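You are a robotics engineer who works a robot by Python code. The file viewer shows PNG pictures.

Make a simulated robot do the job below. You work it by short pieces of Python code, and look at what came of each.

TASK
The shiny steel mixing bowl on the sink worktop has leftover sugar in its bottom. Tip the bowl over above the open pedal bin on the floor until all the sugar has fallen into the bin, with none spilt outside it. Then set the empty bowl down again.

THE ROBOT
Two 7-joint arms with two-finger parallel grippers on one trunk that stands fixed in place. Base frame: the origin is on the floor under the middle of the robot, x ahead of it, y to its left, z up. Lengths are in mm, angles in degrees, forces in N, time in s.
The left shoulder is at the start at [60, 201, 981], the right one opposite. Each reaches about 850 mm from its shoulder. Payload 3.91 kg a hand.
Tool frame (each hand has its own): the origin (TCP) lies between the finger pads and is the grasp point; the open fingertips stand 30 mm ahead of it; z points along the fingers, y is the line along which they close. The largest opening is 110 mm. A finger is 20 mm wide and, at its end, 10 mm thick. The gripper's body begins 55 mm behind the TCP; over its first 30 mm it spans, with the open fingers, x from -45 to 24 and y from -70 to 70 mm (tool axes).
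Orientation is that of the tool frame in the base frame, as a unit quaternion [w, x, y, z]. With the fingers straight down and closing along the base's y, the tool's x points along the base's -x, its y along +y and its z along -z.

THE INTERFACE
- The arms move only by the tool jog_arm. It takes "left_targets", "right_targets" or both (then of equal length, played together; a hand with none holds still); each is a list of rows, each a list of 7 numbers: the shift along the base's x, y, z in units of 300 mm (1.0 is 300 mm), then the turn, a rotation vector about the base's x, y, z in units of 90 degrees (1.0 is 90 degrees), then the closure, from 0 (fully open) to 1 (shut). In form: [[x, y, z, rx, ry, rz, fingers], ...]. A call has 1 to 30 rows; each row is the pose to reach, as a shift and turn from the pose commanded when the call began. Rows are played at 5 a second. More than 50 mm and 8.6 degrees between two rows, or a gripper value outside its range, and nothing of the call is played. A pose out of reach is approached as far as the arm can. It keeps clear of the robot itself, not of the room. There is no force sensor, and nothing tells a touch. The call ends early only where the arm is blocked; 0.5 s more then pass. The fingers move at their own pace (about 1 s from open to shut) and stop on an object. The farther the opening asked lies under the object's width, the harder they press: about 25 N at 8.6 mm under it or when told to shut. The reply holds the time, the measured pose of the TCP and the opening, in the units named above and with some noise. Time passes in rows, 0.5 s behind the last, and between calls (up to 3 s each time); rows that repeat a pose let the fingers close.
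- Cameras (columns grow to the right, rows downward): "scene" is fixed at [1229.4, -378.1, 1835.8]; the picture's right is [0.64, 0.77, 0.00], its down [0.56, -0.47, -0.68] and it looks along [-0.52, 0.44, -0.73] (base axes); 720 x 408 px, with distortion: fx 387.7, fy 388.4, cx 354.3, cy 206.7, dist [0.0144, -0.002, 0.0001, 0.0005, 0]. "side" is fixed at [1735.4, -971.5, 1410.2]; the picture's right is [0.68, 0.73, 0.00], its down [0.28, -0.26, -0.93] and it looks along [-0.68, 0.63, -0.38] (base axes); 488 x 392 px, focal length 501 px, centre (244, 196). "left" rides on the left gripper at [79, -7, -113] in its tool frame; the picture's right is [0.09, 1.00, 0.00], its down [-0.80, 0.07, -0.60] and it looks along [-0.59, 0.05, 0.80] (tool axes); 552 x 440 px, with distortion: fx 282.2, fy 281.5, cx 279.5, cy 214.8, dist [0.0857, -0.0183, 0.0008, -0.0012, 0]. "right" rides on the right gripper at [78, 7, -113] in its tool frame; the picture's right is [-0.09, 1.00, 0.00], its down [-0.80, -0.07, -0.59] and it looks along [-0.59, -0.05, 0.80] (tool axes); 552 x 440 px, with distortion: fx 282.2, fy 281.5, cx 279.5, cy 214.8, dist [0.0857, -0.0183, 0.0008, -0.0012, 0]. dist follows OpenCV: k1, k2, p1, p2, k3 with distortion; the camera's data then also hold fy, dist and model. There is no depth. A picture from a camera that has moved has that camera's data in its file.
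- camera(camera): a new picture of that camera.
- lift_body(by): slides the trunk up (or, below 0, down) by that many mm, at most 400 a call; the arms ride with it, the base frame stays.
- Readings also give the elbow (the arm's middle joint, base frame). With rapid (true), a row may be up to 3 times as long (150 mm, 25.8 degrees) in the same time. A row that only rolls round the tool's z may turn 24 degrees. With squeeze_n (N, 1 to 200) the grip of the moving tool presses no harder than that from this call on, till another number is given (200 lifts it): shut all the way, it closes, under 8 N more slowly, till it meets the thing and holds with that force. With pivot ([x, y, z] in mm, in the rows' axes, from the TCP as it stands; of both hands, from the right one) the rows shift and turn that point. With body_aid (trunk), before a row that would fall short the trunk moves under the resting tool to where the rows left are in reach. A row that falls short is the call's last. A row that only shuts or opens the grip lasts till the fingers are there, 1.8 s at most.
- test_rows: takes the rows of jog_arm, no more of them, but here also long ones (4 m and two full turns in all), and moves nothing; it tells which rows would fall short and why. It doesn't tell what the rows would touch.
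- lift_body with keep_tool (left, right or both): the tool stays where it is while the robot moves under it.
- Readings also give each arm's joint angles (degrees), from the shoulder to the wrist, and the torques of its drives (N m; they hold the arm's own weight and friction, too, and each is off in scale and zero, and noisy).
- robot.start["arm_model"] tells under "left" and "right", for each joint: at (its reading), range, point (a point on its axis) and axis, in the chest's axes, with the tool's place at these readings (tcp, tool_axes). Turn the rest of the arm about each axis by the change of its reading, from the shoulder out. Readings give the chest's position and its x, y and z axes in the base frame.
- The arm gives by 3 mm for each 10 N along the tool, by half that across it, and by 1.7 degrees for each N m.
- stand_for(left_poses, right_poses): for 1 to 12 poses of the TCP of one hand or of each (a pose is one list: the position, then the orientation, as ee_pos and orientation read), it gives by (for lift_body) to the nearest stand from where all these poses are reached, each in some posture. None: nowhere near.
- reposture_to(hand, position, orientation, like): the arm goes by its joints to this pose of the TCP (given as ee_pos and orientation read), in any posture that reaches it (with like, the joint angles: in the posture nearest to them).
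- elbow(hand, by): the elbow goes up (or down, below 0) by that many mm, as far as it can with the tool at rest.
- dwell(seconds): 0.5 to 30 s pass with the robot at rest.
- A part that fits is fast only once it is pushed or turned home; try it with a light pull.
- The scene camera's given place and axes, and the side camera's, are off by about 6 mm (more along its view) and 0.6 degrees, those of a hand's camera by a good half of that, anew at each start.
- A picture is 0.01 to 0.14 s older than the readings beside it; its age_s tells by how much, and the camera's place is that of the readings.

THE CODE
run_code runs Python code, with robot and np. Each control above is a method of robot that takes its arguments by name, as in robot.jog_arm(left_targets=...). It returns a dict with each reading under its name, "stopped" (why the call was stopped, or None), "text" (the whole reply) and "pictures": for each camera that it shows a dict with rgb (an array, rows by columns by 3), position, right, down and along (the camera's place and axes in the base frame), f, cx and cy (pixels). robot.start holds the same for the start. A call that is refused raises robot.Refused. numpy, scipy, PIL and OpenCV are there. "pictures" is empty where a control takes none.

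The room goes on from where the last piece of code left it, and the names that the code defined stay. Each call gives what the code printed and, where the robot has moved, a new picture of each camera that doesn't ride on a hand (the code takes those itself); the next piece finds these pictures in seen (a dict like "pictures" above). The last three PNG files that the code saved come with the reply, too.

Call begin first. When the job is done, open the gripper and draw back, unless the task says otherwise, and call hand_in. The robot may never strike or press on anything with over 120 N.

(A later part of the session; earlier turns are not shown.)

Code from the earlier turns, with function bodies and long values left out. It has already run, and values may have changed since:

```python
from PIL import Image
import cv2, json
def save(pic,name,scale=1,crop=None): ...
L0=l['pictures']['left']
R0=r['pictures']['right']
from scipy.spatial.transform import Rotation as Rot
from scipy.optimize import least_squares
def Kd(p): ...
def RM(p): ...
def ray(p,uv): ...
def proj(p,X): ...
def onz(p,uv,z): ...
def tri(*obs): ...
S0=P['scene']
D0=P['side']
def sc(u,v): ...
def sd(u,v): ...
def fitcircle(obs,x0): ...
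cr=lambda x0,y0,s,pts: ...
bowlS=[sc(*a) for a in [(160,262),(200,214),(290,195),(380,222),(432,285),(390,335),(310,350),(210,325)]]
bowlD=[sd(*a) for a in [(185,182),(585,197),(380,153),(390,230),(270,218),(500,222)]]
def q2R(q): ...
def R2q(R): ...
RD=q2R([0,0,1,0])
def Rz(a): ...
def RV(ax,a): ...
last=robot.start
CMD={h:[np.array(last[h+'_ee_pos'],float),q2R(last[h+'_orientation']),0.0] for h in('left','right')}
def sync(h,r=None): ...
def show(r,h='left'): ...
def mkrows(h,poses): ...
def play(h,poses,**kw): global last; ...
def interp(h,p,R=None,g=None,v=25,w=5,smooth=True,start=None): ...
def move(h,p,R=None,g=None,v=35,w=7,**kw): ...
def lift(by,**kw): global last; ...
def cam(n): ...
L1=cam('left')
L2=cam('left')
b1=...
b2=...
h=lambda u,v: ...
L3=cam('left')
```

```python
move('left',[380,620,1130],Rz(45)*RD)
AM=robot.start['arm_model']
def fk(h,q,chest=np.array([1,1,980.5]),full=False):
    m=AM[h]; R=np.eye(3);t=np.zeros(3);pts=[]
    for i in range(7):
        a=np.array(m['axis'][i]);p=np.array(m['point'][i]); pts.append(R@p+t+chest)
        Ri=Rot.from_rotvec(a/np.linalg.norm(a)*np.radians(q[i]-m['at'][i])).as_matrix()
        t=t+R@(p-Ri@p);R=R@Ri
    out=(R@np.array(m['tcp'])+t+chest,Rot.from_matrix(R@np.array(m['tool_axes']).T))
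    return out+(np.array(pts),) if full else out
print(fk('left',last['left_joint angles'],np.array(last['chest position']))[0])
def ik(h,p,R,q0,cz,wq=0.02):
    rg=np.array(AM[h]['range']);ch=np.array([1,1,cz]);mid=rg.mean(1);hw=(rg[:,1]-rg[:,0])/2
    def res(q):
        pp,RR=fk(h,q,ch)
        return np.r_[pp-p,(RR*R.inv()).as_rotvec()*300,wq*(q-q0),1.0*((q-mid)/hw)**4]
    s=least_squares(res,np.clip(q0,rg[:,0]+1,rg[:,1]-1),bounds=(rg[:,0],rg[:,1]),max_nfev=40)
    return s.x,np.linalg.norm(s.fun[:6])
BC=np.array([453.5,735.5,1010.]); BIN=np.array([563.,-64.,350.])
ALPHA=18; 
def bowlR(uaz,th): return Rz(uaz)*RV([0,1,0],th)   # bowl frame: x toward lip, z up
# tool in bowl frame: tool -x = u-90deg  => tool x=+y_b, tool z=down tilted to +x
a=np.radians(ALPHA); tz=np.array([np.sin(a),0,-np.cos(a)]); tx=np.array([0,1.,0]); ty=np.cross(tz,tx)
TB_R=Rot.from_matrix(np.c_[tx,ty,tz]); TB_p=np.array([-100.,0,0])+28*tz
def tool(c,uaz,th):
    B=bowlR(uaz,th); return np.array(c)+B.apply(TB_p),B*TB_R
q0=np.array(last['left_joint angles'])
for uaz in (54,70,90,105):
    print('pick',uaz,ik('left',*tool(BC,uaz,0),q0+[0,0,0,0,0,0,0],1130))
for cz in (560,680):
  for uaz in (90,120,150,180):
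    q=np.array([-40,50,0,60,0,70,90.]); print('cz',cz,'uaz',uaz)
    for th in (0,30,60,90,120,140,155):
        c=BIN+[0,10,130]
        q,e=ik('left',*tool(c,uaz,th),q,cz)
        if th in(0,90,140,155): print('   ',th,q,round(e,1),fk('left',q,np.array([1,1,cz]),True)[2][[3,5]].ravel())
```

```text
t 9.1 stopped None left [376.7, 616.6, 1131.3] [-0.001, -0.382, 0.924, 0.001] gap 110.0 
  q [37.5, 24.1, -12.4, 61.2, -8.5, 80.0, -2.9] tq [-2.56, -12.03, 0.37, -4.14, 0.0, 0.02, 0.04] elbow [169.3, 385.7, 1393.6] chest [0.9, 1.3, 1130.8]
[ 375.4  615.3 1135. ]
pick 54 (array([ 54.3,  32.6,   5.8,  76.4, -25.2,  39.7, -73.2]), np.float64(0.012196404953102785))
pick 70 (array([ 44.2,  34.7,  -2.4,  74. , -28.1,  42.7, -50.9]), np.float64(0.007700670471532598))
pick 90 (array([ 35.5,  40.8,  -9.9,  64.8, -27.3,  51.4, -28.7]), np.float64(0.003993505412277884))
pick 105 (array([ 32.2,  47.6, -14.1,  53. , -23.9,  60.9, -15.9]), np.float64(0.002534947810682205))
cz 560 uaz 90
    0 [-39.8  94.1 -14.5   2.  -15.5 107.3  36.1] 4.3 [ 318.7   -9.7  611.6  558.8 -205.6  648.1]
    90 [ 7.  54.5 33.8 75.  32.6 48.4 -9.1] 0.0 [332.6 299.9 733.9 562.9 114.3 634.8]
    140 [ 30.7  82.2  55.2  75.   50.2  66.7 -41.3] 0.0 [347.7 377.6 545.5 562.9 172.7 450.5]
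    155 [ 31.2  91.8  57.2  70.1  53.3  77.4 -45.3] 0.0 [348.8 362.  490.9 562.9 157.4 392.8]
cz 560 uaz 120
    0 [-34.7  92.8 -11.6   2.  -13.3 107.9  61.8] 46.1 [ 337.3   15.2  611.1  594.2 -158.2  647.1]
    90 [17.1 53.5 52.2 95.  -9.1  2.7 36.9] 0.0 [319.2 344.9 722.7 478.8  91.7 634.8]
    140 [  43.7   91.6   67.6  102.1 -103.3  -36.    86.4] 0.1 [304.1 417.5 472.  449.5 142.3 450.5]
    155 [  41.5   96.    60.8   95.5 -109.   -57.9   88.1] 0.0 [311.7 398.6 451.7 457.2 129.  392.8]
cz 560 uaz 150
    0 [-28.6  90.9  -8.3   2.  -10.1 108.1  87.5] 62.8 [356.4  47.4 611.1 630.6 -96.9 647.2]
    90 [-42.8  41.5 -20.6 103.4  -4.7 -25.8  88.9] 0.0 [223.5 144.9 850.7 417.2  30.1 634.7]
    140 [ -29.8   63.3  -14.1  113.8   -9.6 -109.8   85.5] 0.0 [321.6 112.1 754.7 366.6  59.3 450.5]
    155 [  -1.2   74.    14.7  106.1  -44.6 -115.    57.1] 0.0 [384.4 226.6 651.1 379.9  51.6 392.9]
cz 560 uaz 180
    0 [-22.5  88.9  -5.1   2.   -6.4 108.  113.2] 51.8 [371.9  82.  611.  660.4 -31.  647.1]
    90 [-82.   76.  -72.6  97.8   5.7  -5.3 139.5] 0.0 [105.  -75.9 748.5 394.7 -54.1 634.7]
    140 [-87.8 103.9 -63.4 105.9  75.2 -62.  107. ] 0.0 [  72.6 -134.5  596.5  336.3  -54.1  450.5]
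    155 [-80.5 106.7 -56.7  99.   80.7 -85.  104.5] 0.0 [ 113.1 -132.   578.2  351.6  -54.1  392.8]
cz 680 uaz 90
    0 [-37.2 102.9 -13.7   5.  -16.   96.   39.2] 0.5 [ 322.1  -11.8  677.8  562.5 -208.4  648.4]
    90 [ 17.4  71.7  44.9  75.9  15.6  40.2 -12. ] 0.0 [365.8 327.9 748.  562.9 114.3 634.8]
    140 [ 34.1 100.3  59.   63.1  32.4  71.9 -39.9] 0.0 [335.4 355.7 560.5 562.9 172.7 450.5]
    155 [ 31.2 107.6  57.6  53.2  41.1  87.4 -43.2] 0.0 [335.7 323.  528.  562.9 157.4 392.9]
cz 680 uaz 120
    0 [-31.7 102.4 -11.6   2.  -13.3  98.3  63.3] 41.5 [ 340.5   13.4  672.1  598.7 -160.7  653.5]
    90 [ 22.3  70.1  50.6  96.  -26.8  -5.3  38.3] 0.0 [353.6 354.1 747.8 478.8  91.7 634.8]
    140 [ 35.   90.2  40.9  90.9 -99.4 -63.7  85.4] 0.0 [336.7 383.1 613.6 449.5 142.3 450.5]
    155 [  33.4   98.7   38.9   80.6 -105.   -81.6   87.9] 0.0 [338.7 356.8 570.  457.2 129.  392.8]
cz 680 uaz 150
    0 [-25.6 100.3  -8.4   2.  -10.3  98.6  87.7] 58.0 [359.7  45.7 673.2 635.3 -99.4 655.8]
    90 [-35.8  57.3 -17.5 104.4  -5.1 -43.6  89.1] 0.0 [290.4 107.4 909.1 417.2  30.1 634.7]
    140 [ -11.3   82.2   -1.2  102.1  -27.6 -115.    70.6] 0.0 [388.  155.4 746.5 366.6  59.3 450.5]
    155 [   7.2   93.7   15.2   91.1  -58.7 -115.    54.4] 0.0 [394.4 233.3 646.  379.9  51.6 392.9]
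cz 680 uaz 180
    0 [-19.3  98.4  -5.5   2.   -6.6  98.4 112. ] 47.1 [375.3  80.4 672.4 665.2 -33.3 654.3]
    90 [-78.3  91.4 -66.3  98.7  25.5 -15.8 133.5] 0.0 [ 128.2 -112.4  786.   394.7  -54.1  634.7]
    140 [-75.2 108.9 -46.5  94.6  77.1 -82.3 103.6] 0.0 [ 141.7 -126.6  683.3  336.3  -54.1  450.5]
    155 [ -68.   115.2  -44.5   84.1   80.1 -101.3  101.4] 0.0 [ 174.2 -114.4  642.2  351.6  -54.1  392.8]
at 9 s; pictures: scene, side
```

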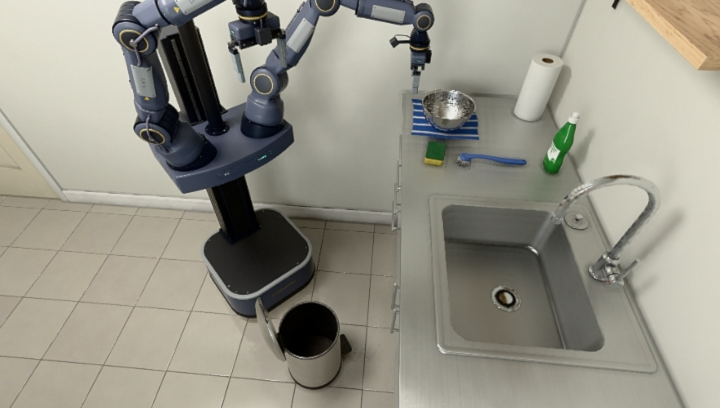

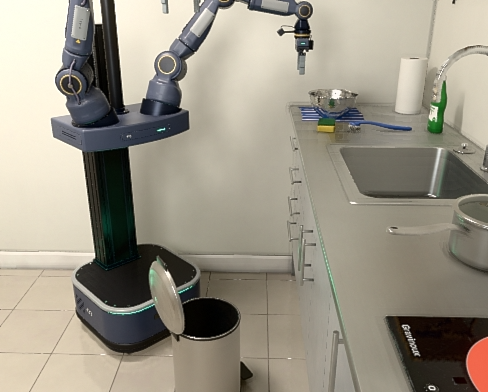

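```python
print('table leg',onz(R0,(36,160),0),'edge',onz(L1,h(670,41),911),onz(L1,h(975,67),911),onz(L1,h(330,3),911))
RR=Rz(35)*RV([0,1,0],-25)*RD
print(robot.test_rows(right_targets=mkrows('right',[(np.array([330,-330,1200.]),RR,0)]))['text'])
move('right',[330,-330,1200],RR,v=45,w=8)
gp,gR=tool(BC,90,0); gz=gR.apply([0,0,1])
print(gp,gz)
G40=1-44/110
move('left',gp-gz*110,gR,g=G40)
move('left',gp-gz*75,gR)
L4=cam('left'); 
def overlay(p,name,curves,scale=2,crop=None):
    im=cv2.resize(p['rgb'],None,fx=scale,fy=scale,interpolation=cv2.INTER_CUBIC)
    for C in curves:
        for u,v in proj(p,C):
            if abs(u)<5000 and abs(v)<5000: cv2.circle(im,(int((u+.5)*scale),int((v+.5)*scale)),1,(255,0,0),-1)
    im=Image.fromarray(im)
    if crop: im=im.crop([c*scale for c in crop])
    im.save(name)
def circ(c,r,R=None,n=90):
    t=np.linspace(0,2*np.pi,n); X=np.c_[r*np.cos(t),r*np.sin(t),0*t]
    return np.array(c)+(R.apply(X) if R is not None else X)
overlay(L4,'a.png',[circ(BC,104)])
```

```text
table leg [  840.2 -1208.      0. ] edge [305.7 646.7 911. ] [177.2 777.1 911. ] [444.7 509.3 911. ]
every row is in reach
t 12.7 stopped None right [330.1, -332.6, 1199.3] [0.206, -0.293, 0.931, 0.066] gap 109.9 
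  q [-27.6, -22.2, -34.3, 110.7, -15.7, 67.5, -42.1] tq [-0.05, 3.0, 3.25, -6.27, 0.23, -0.34, 0.11] elbow [-51.8, -363.4, 1405.1] chest [0.7, 1.1, 1129.7]
[453.5 644.2 983.4] [ 0.   0.3 -1. ]
t 16.1 stopped None left [451.7, 606.6, 1090.6] [0.0, -0.001, 0.988, 0.156] gap 44.4 
  q [28.7, 29.3, -9.6, 67.0, -28.7, 63.0, -27.6] tq [-3.56, -12.57, 0.21, -4.11, -0.41, -0.11, 0.03] elbow [206.3, 377.2, 1380.2] chest [0.9, 1.0, 1129.7]
t 17.0 stopped None left [450.9, 619.1, 1056.9] [0.0, -0.001, 0.988, 0.156] gap 44.4 
  q [30.8, 32.0, -9.9, 67.6, -28.3, 58.9, -27.8] tq [-3.64, -13.21, 0.34, -3.59, -0.53, -0.23, 0.0] elbow [215.2, 384.7, 1368.0] chest [0.9, 1.1, 1129.7]
at 17 s; pictures: scene, side, a.png
```

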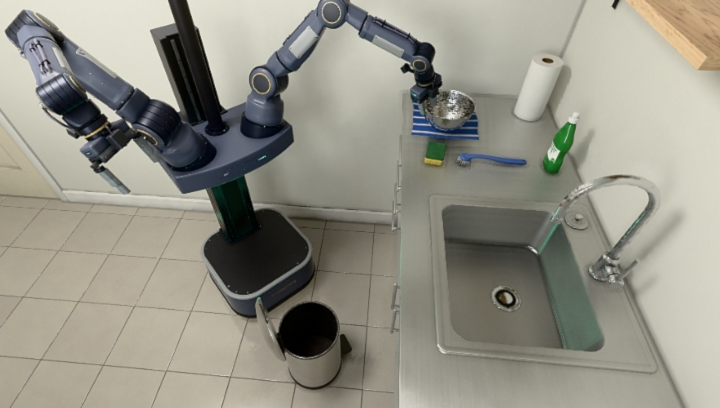

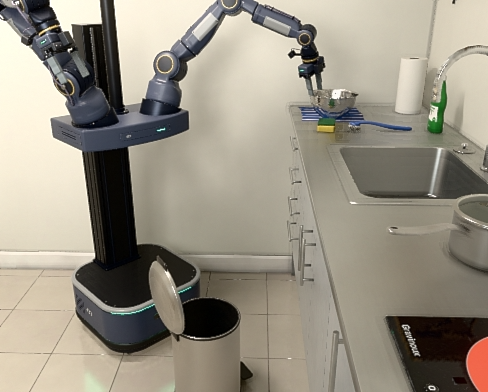

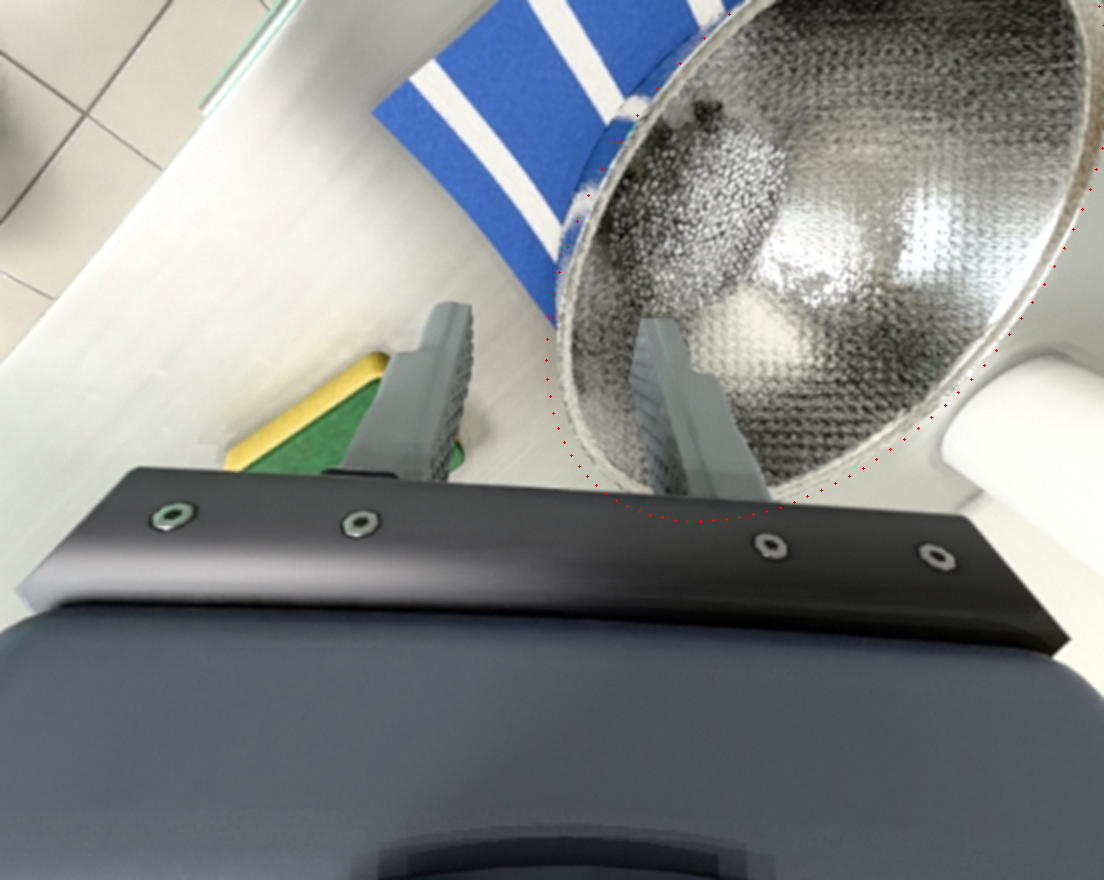

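```python
save(L4,'a.png',4,(265,0,552,260))
b3=[h(*a) for a in [(600,48),(730,71),(830,138),(882,240),(889,330),(340,440),(302,285),(330,200),(415,111),(500,65)]]
b4=[h(*a) for a in [(750,0),(690,58),(635,130),(590,210),(562,290),(556,350),(570,420),(610,478),(800,490),(880,450),(960,380),(1030,295),(1080,205)]]
x,f=fitcircle([(L1,b1),(L2,b2),(L3,b3),(L4,b4)],[453,735,1008,102]);print(x,f)
x4,f=fitcircle([(L4,b4)],[453,735,1008,102]);print(x4,f)
overlay(L4,'b.png',[circ(x[:3],x[3])],4,(265,0,552,260))
```

```text
[ 452.1  735.  1010.7  102.1] [-0.  -1.4 -0.8  0.3  0.5  0.4 -1.9 -3.1 -2.2 -2.2 -0.9 -1.2 -0.1  0.5
 -0.6 -1.6 -0.3 -1.4 -1.5 -3.8 -2.4 -1.8 -0.5  0.2 -0.  -0.3 -0.3 -0.9
  1.3  0.6  1.5 -1.5 -2.1  0.  -0.9 -0.5  0.5  1.6  1.8  1.4  2.2  4.2
  4.6  3.   1.5  2.5  2.   0.9]
[481.6 799.8 948.  141.7] [-0.3  0.2  0.8  0.2 -0.9 -0.7  0.4  0.3  0.3 -0.8  0.6  0.3 -0.5]
at 17 s; pictures: a.png, b.png
```

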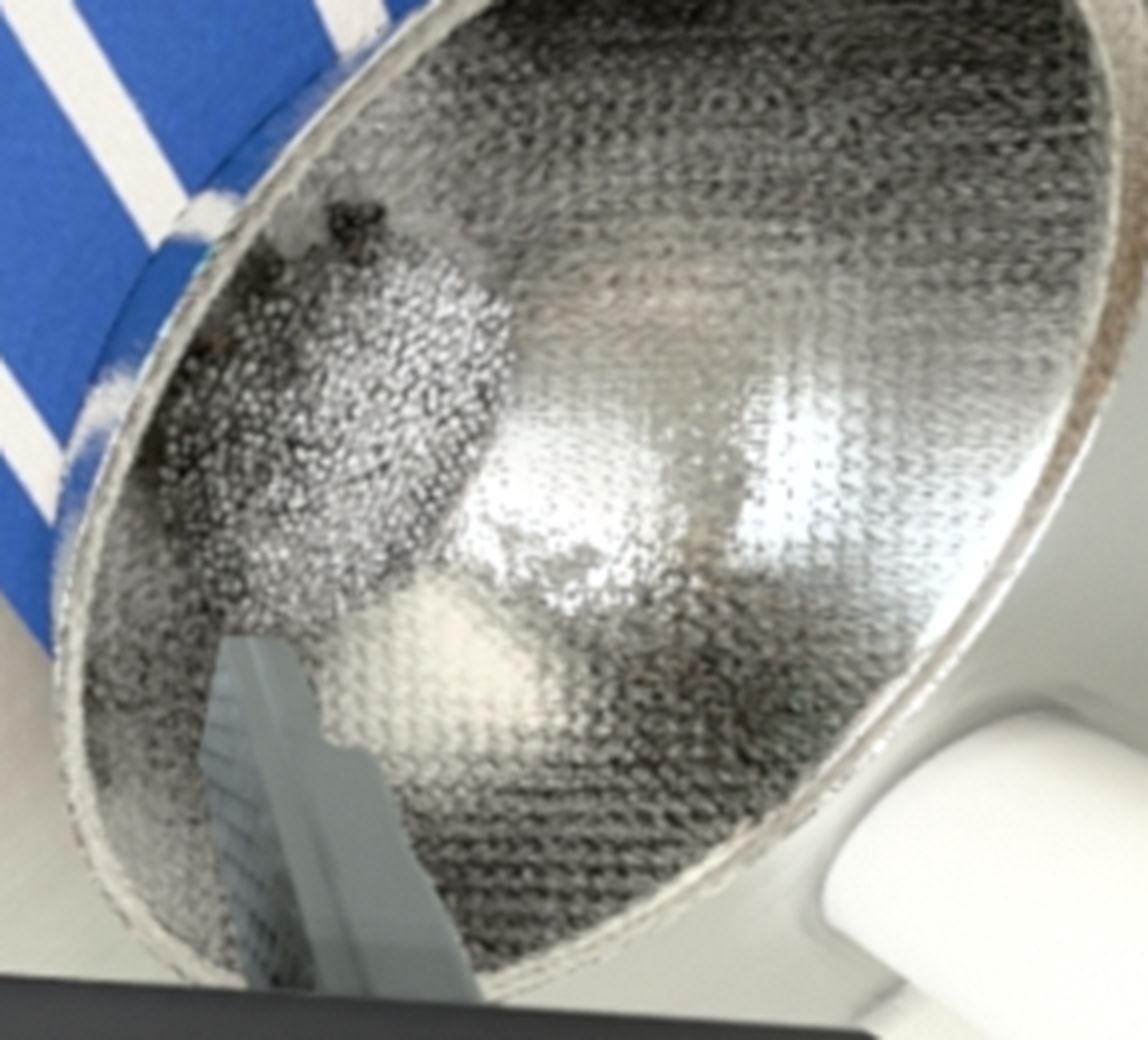

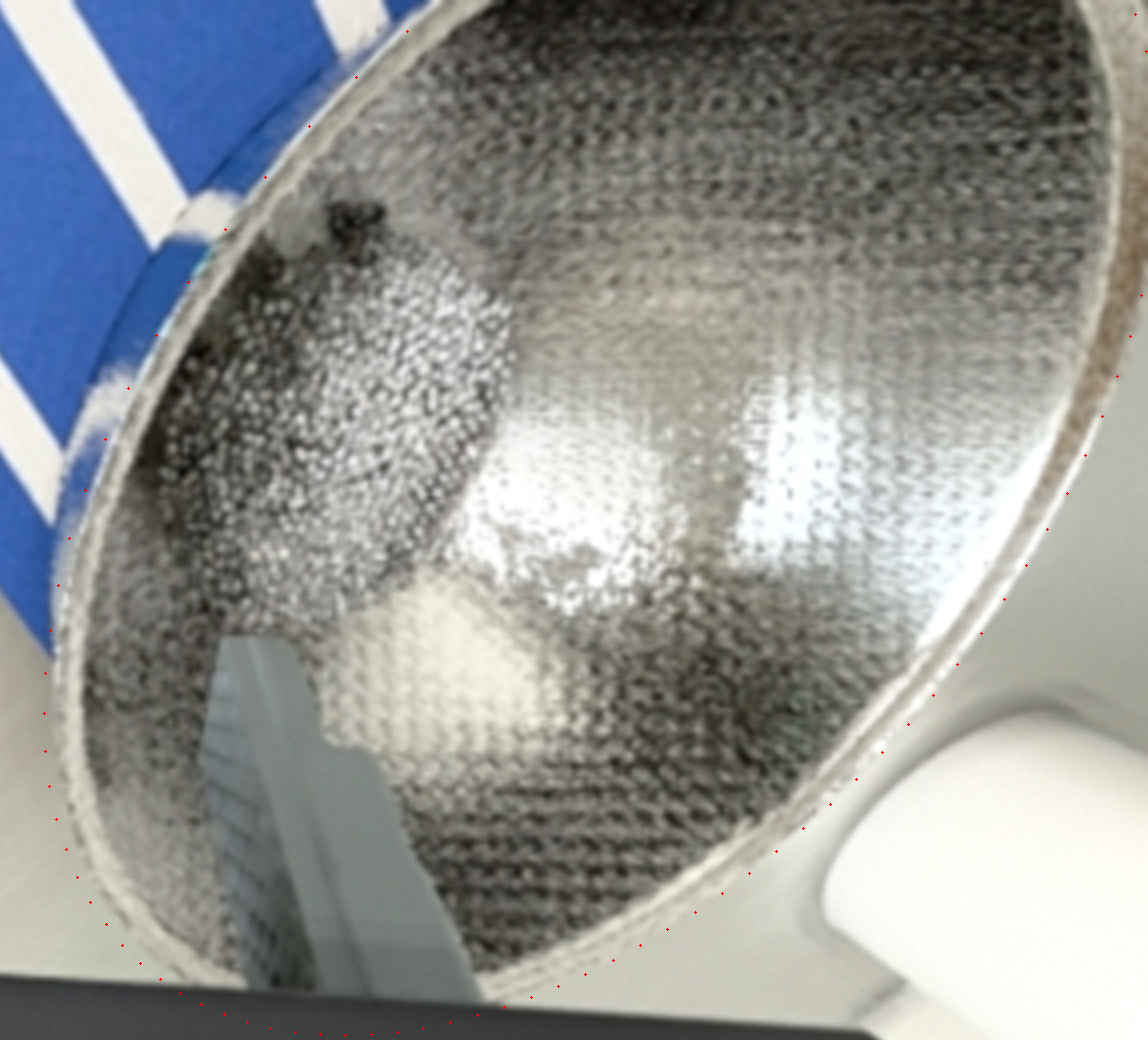

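```python
BC=np.array([452.,735.5,1010.])
gp,gR=tool(BC,90,0); gp=gp+np.array([0,1.5,0])
off=CMD['left'][0]-np.array(last['left_ee_pos']); print(off)
CMD['left'][0]=CMD['left'][0]-off
move('left',gp-gz*35,gR,v=15)
move('left',gp,gR,v=12)
L5=cam('left'); overlay(L5,'a.png',[circ(BC,102)])
save(cam('side'),'b.png',8,(285,50,385,135))
```

```text
[ 2.6  1.9 -2.2]
t 18.3 stopped None left [454.1, 635.9, 1016.2] [0.0, -0.001, 0.988, 0.156] gap 44.4 
  q [33.6, 36.9, -10.0, 65.9, -27.6, 54.8, -28.6] tq [-3.59, -13.99, 0.24, -3.81, -0.43, -0.21, 0.03] elbow [228.9, 398.0, 1346.9] chest [1.0, 1.1, 1129.7]
t 19.7 stopped None left [452.2, 645.4, 981.8] [0.0, -0.001, 0.988, 0.156] gap 44.4 
  q [35.5, 40.6, -10.1, 65.0, -27.3, 51.2, -28.8] tq [-3.6, -14.74, -0.16, -3.45, -0.5, -0.17, 0.06] elbow [238.0, 410.2, 1328.4] chest [1.0, 1.2, 1129.7]
at 20 s; pictures: scene, side, a.png, b.png
```

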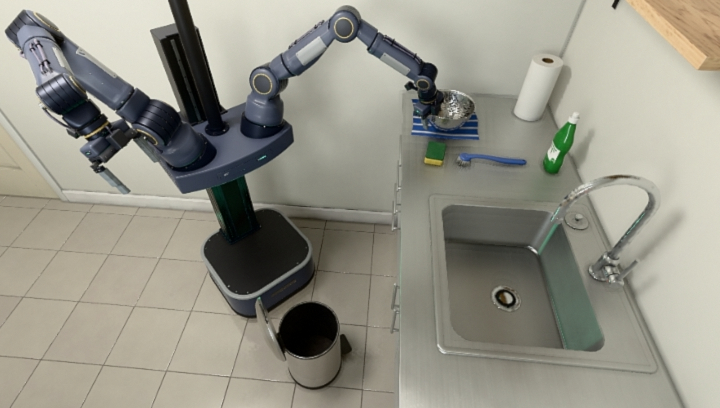

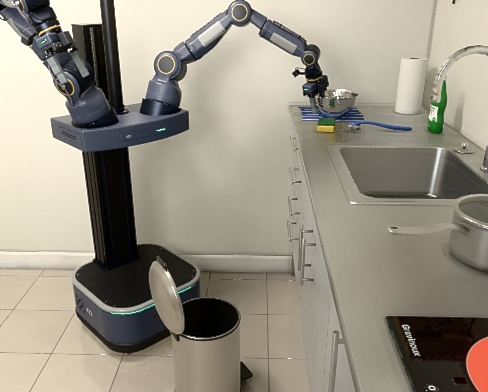

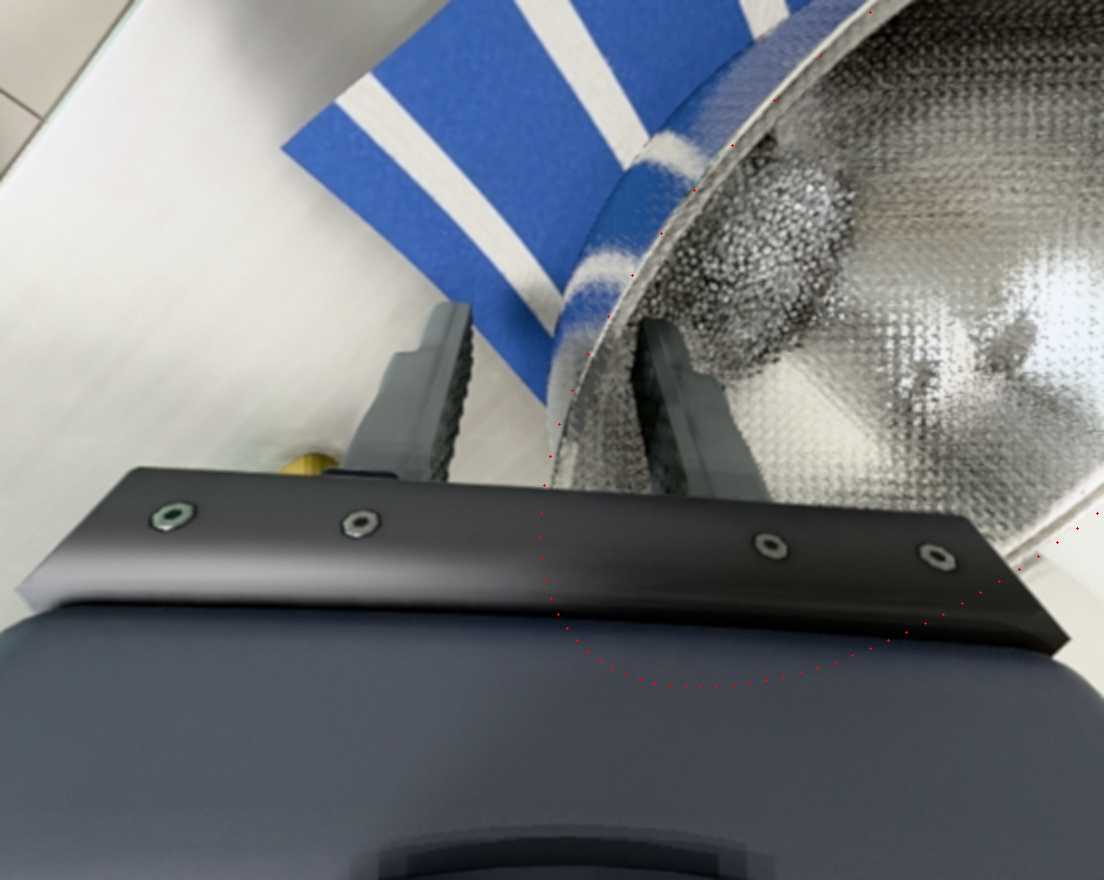

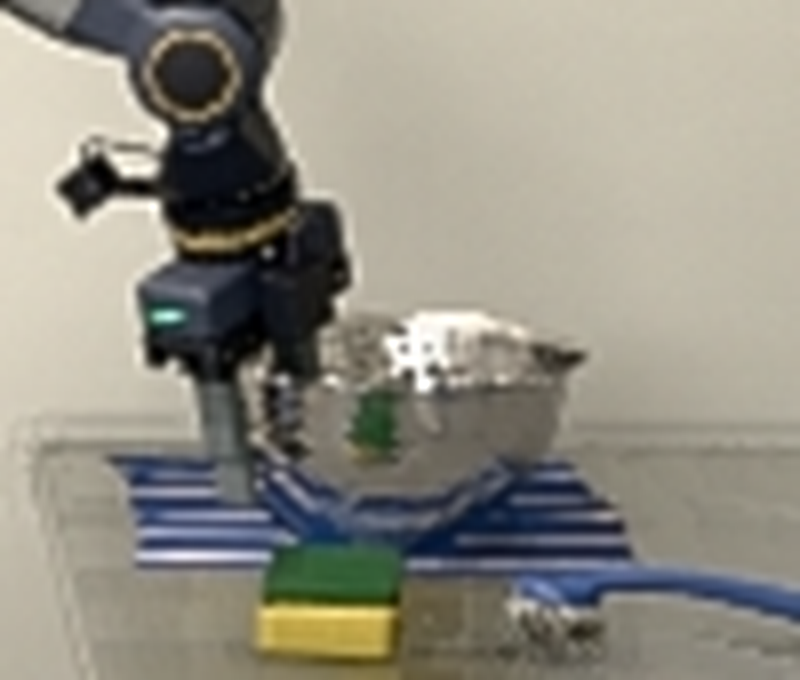

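```python
gp=gp+np.array([0,2,0.6])
move('left',gp,gR)
r=play('left',[(gp,gR,g) for g in np.linspace(G40,1,12)]+[(gp,gR,1.0)]*4); show(r)
GRASP=(np.array(r['left_ee_pos']),q2R(r['left_orientation']))
L6=cam('left'); overlay(L6,'a.png',[circ(BC,102)])
save(cam('side'),'b.png',8,(285,50,385,135))
```

```text
t 20.4 stopped None left [453.9, 647.5, 983.2] [0.0, -0.001, 0.988, 0.156] gap 44.4 
  q [35.7, 40.8, -10.0, 64.6, -27.2, 51.4, -29.1] tq [-3.71, -14.59, 0.13, -3.34, -0.44, -0.15, 0.03] elbow [238.0, 410.2, 1328.4] chest [1.0, 1.2, 1129.7]
t 25.5 stopped None left [454.0, 647.0, 983.3] [-0.001, 0.0, 0.988, 0.154] gap 13.7 
  q [35.9, 40.7, -9.9, 64.5, -26.9, 51.6, -29.4] tq [-4.43, -15.64, -0.42, -3.79, -0.85, -0.31, 0.07] elbow [236.7, 409.5, 1329.4] chest [1.1, 1.3, 1129.7]
at 25 s; pictures: scene, side, a.png, b.png
```

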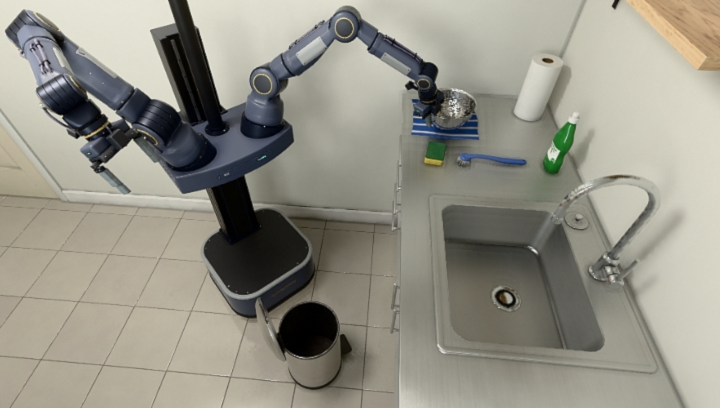

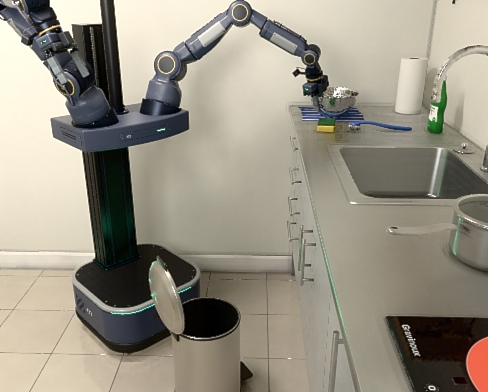

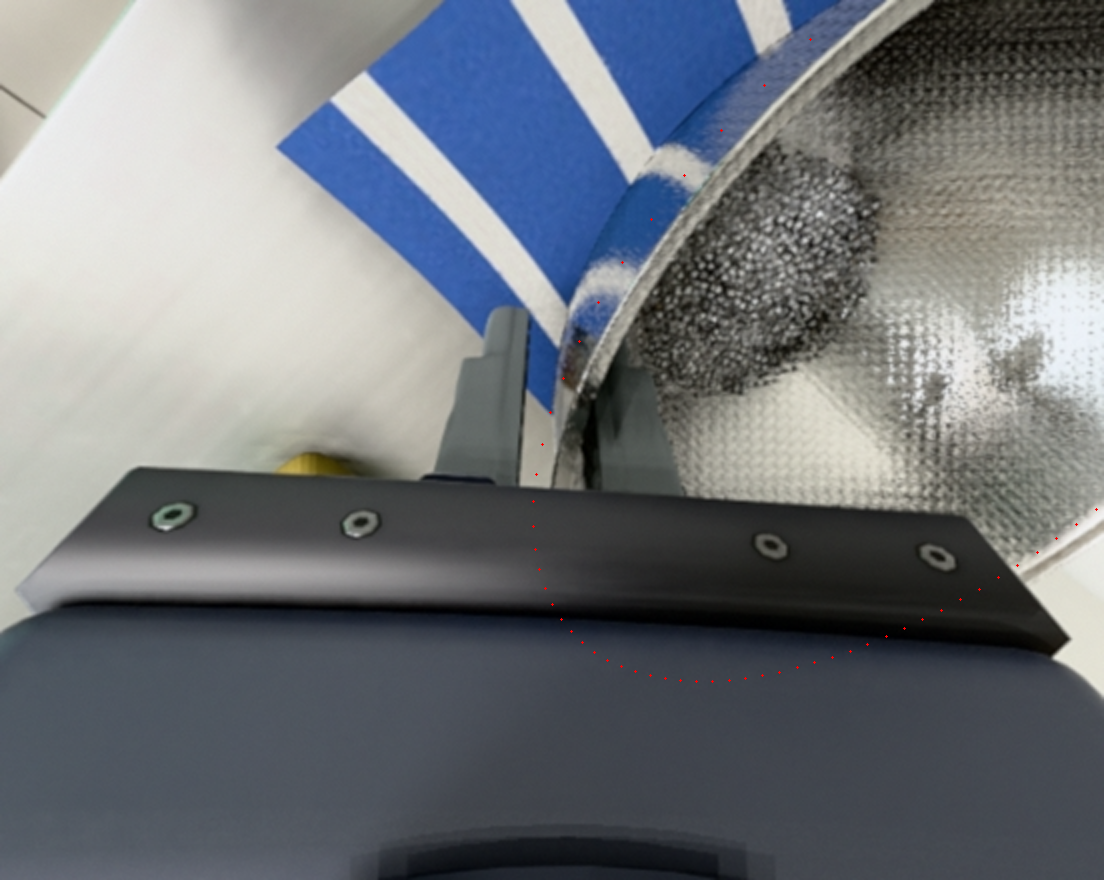

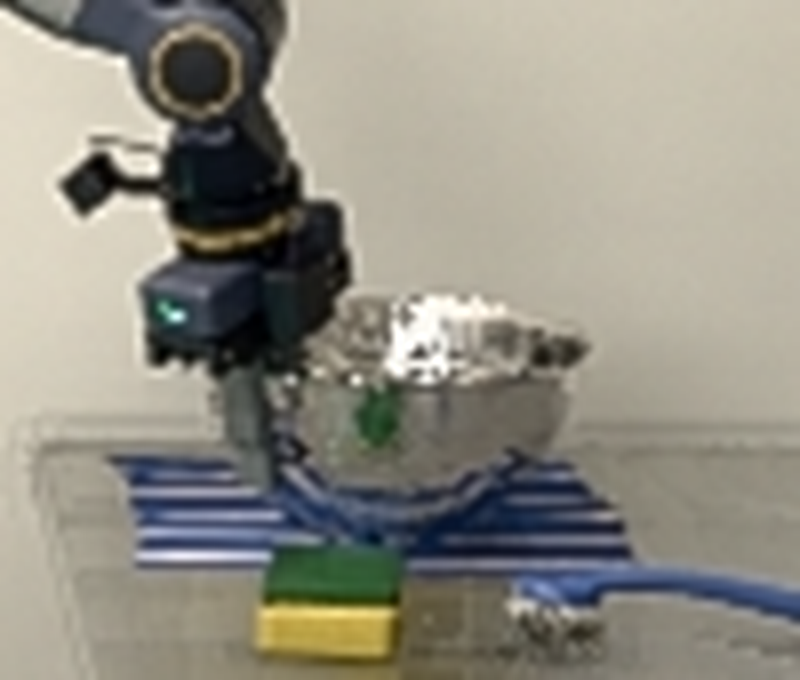

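```python
move('left',gp+[0,0,60],gR,v=12)
robot.dwell(seconds=1.5)
L7=cam('left'); save(L7,'a.png',2)
save(cam('side'),'b.png',8,(285,40,385,135))
```

```text
t 27.3 stopped None left [453.6, 647.0, 1043.3] [-0.001, 0.0, 0.988, 0.153] gap 6.0 
  q [34.5, 36.2, -9.3, 61.2, -25.9, 59.5, -32.0] tq [-4.36, -15.19, -0.06, -4.36, -0.79, -0.25, 0.02] elbow [223.8, 397.9, 1346.2] chest [1.1, 1.3, 1129.7]
at 29 s; pictures: scene, side, a.png, b.png
```

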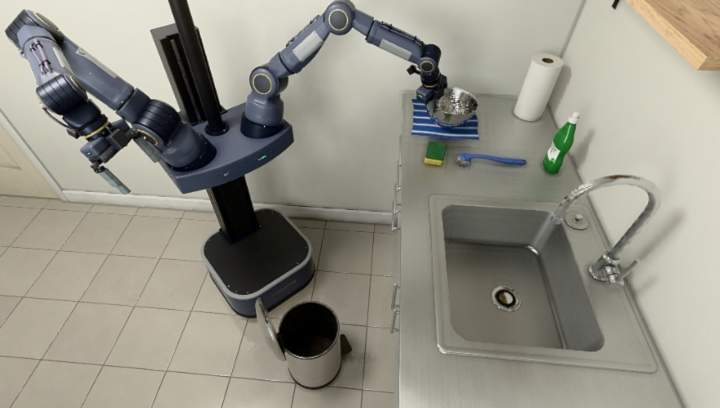

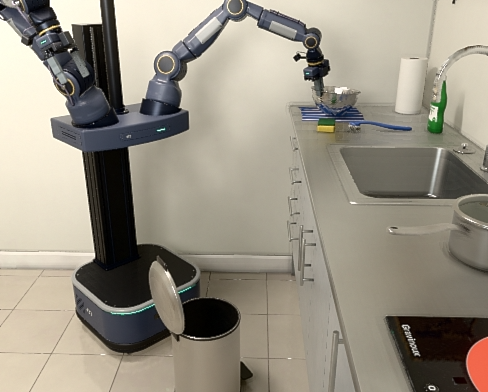

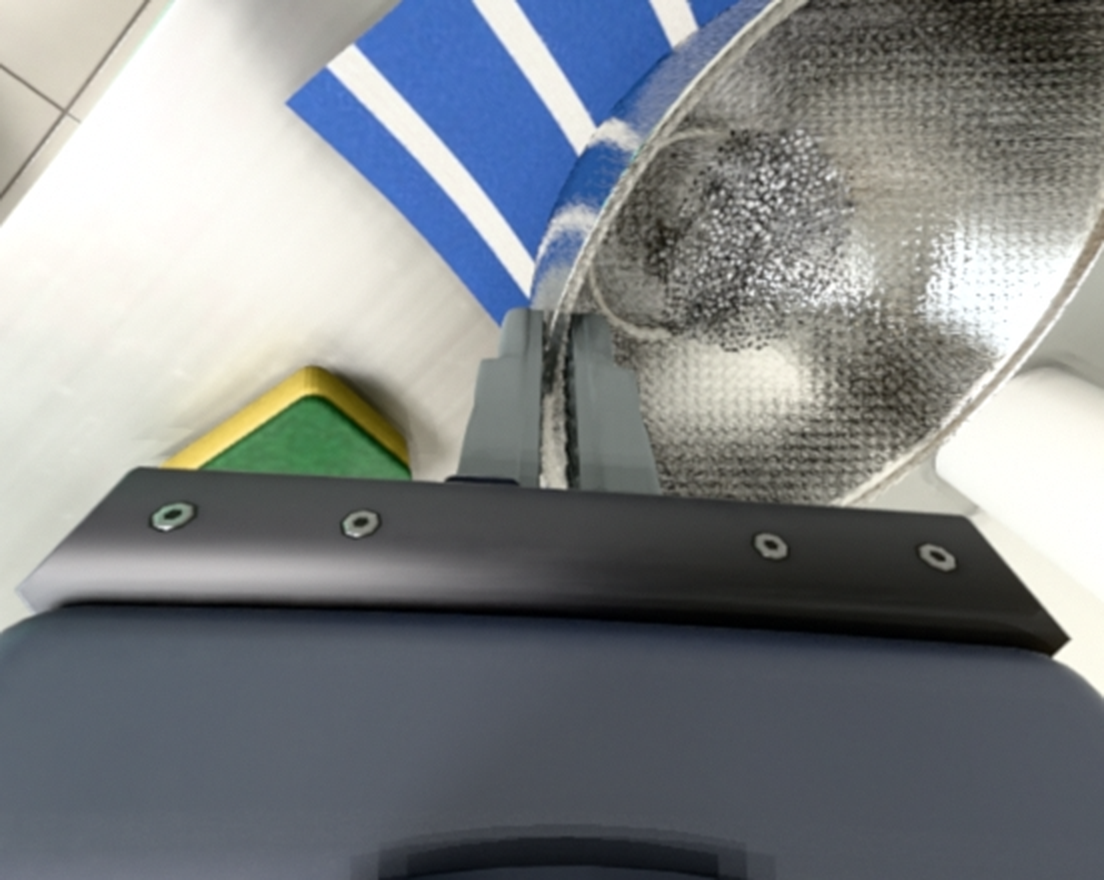

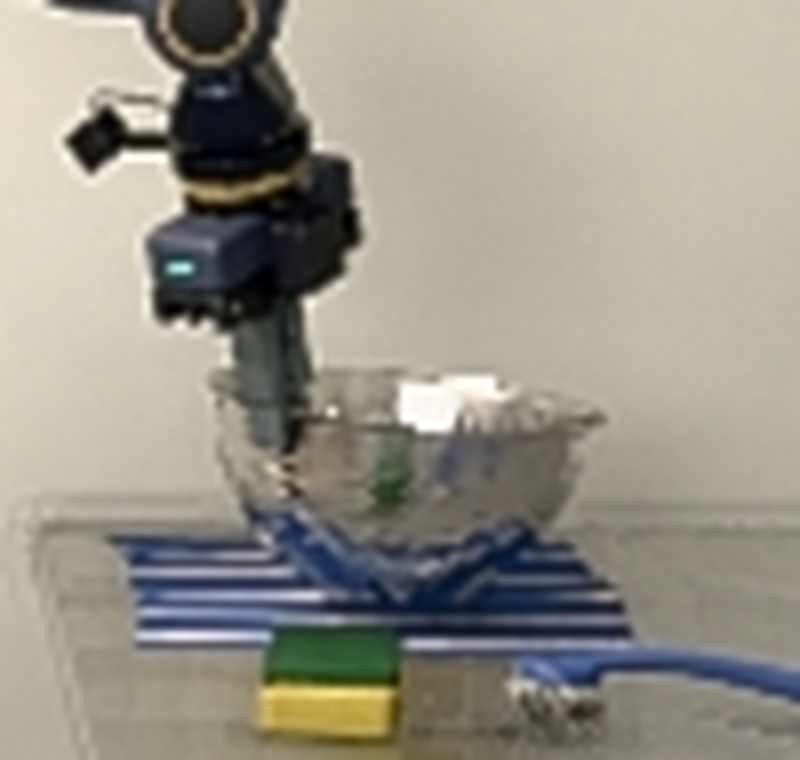

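```python
def fit3d(obs,c0,n0=(0,0),r=102.):
    th=np.linspace(0,2*np.pi,1440)
    def mk(x): return Rot.from_rotvec(np.radians([x[3],x[4],0]))
    def res(x):
        out=[]
        X=x[:3]+mk(x).apply(np.c_[r*np.cos(th),r*np.sin(th),0*th])
        for p,pts in obs:
            C=proj(p,X); ok=((X-p['position'])@p['along'])>30; C[~ok]=1e5
            for uv in pts:
                i=np.argmin(np.linalg.norm(C-uv,axis=1)); t=C[(i+1)%1439]-C[i-1 if i else -2]; t/=np.linalg.norm(t)
                d=np.array(uv)-C[i]; out.append(d[0]*t[1]-d[1]*t[0])
        return np.array(out)
    def jac(x):
        f0=res(x); return np.array([(res(x+e*.2)-f0)/.2 for e in np.eye(5)]).T
    s=least_squares(res,np.r_[c0,n0],jac=jac); return s.x,mk(s.x),s.fun
D7=cam('side');S7=cam('scene')
b7=[h(*a) for a in [(778,0),(720,55),(660,127),(610,200),(570,280),(548,350),(540,420),(541,480),(865,504),(940,447),(1010,372),(1060,303),(1103,228)]]
d7=cr(285,40,8,[(210,380),(607,415),(400,433),(500,432),(400,370),(330,368)])
x,Rb,f=fit3d([(L7,b7)],[452,740,1030],(-10,0));print(x,f)
x,Rb,f=fit3d([(L7,b7),(D7,d7)],[452,740,1030],(-10,0));print(x,f)
b6=[h(*a) for a in [(885,0),(820,60),(760,118),(700,182),(640,270),(595,345),(565,420),(555,480),(1030,583),(1103,540)]]
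x6,Rb6,f=fit3d([(L6,b6)],[452,740,1015],(2,0));print(x6,f)
b5=[h(*a) for a in [(868,0),(800,70),(740,135),(690,198),(630,280),(585,370),(560,440),(551,485),(1012,563),(1103,497)]]
x5,Rb5,f=fit3d([(L5,b5)],[452,740,1015],(2,0));print(x5,f)
save(L7,'a.png',6,(210,130,360,260)); save(L6,'b.png',6,(210,130,360,260)); save(S7,'c.png',8,(395,50,495,150))
```

```text
[ 455.   745.6 1025.8   -6.2    0.3] [-0.1 -0.   0.3 -0.3 -0.4  0.1  1.2 -0.9  0.9 -0.7 -0.4  0.1  0.2]
[ 454.3  744.7 1027.2   -6.7    0.5] [ 0.3 -0.   0.1 -0.6 -0.7 -0.   1.5 -0.3  0.9 -0.7 -0.4  0.3  0.9 -0.6
 -2.7 -0.5  0.7 -2.9 -2.3]
[ 450.8  740.4 1013.2    3.3    1.5] [-0.6  0.8  0.4 -0.9  0.8 -0.4 -0.7  0.5 -0.2  0.2]
[ 447.7  735.6 1010.9   -1.1    1. ] [-0.9  0.8  0.5  0.7 -1.2 -0.3 -0.1  0.5 -0.3  0.2]
at 29 s; pictures: a.png, b.png, c.png
```

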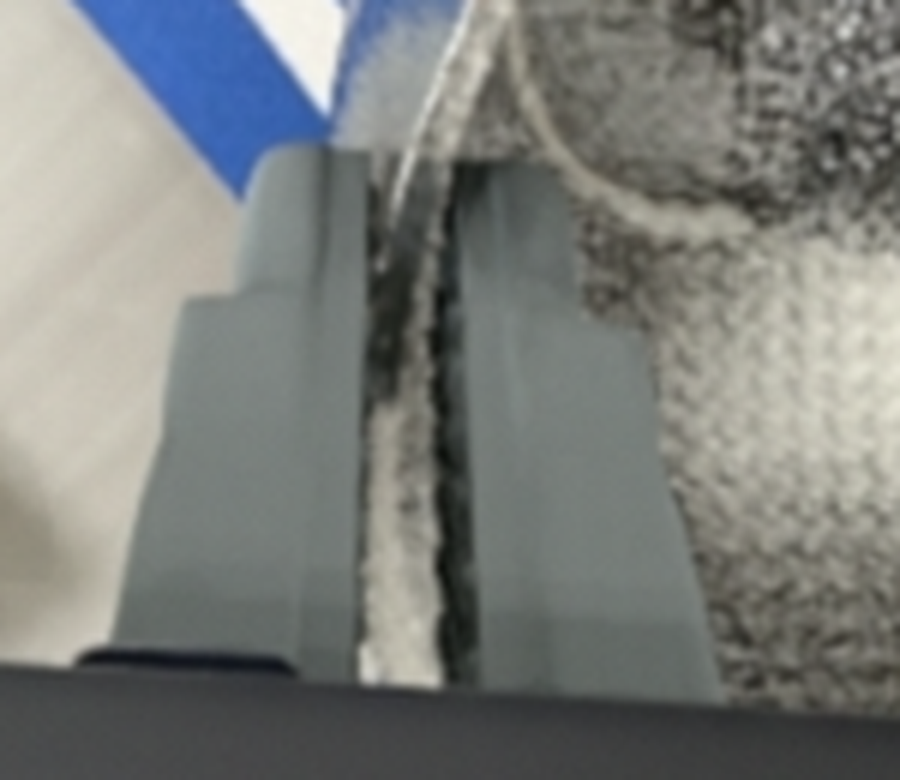

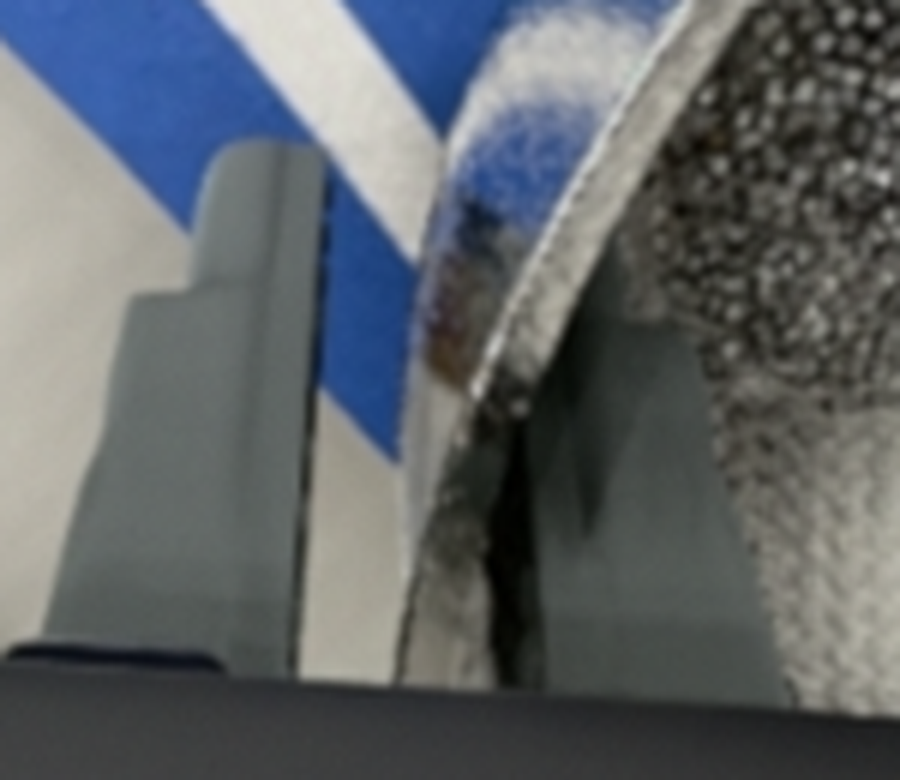

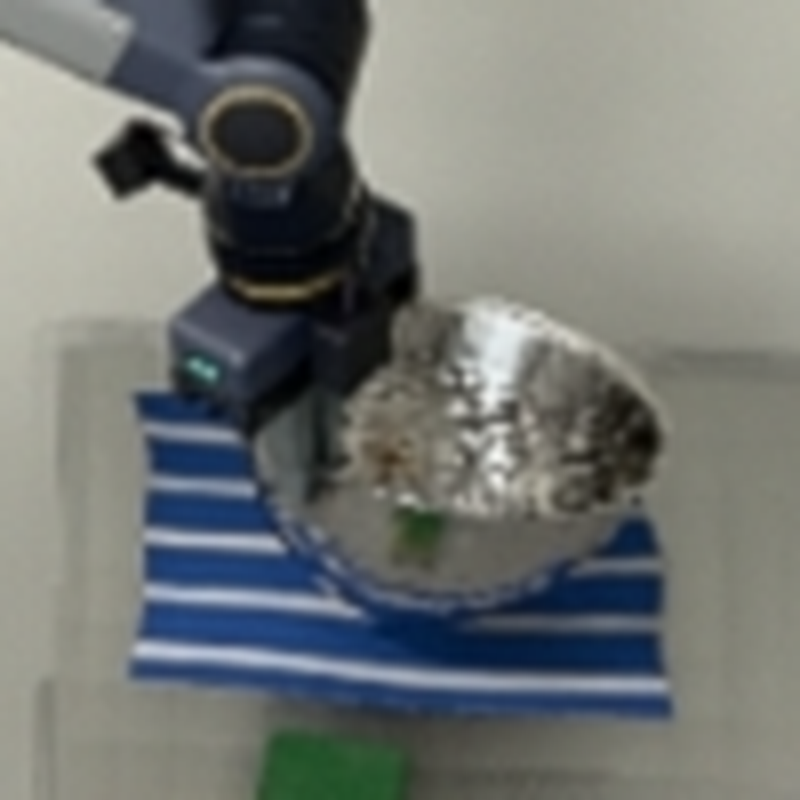

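```python
def shift(a,b,box):
    x0,y0,x1,y1=box
    f=lambda p:cv2.GaussianBlur(cv2.cvtColor(p['rgb'],cv2.COLOR_RGB2GRAY).astype(np.float32),(0,0),1)[y0:y1,x0:x1]
    return cv2.phaseCorrelate(f(a),f(b),cv2.createHanningWindow((x1-x0,y1-y0),cv2.CV_32F))
r=robot.dwell(seconds=10); show(r)
L8=cam('left')
p0=CMD['left'][0].copy()
for d in ([0,0,15],[0,-25,15],[25,-25,15],[0,0,15],[0,0,0]):
    r=play('left',interp('left',p0+d,v=15))
show(r)
L9=cam('left')
im=np.concatenate([L7['rgb'][:300,230:],L8['rgb'][:300,230:],L9['rgb'][:300,230:]],1)
Image.fromarray(im).resize((im.shape[1]*2,600),Image.LANCZOS).save('a.png')
print(shift(L7,L8,(430,20,540,150)),shift(L7,L9,(430,20,540,150)))
```

```text
t 38.9 stopped None left [453.6, 647.0, 1043.4] [-0.001, 0.0, 0.988, 0.152] gap 5.9 
  q [34.4, 36.2, -9.3, 61.3, -26.0, 59.5, -32.0] tq [-4.32, -15.12, -0.3, -4.47, -0.78, -0.28, 0.01] elbow [223.8, 397.9, 1346.2] chest [1.0, 1.3, 1129.7]
t 44.5 stopped None left [453.2, 647.6, 1043.8] [-0.002, 0.0, 0.988, 0.156] gap 5.9 
  q [34.0, 36.2, -9.8, 61.4, -26.1, 59.3, -31.8] tq [-4.46, -14.7, 0.07, -4.79, -0.75, -0.22, 0.09] elbow [224.5, 398.8, 1347.5] chest [1.0, 1.3, 1129.7]
((-0.04352732033264317, 0.5318183969049812), 0.764340952531791) ((0.005934269381320689, 0.5582106104525195), 0.6900960295877339)
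at 45 s; pictures: scene, side, a.png
```

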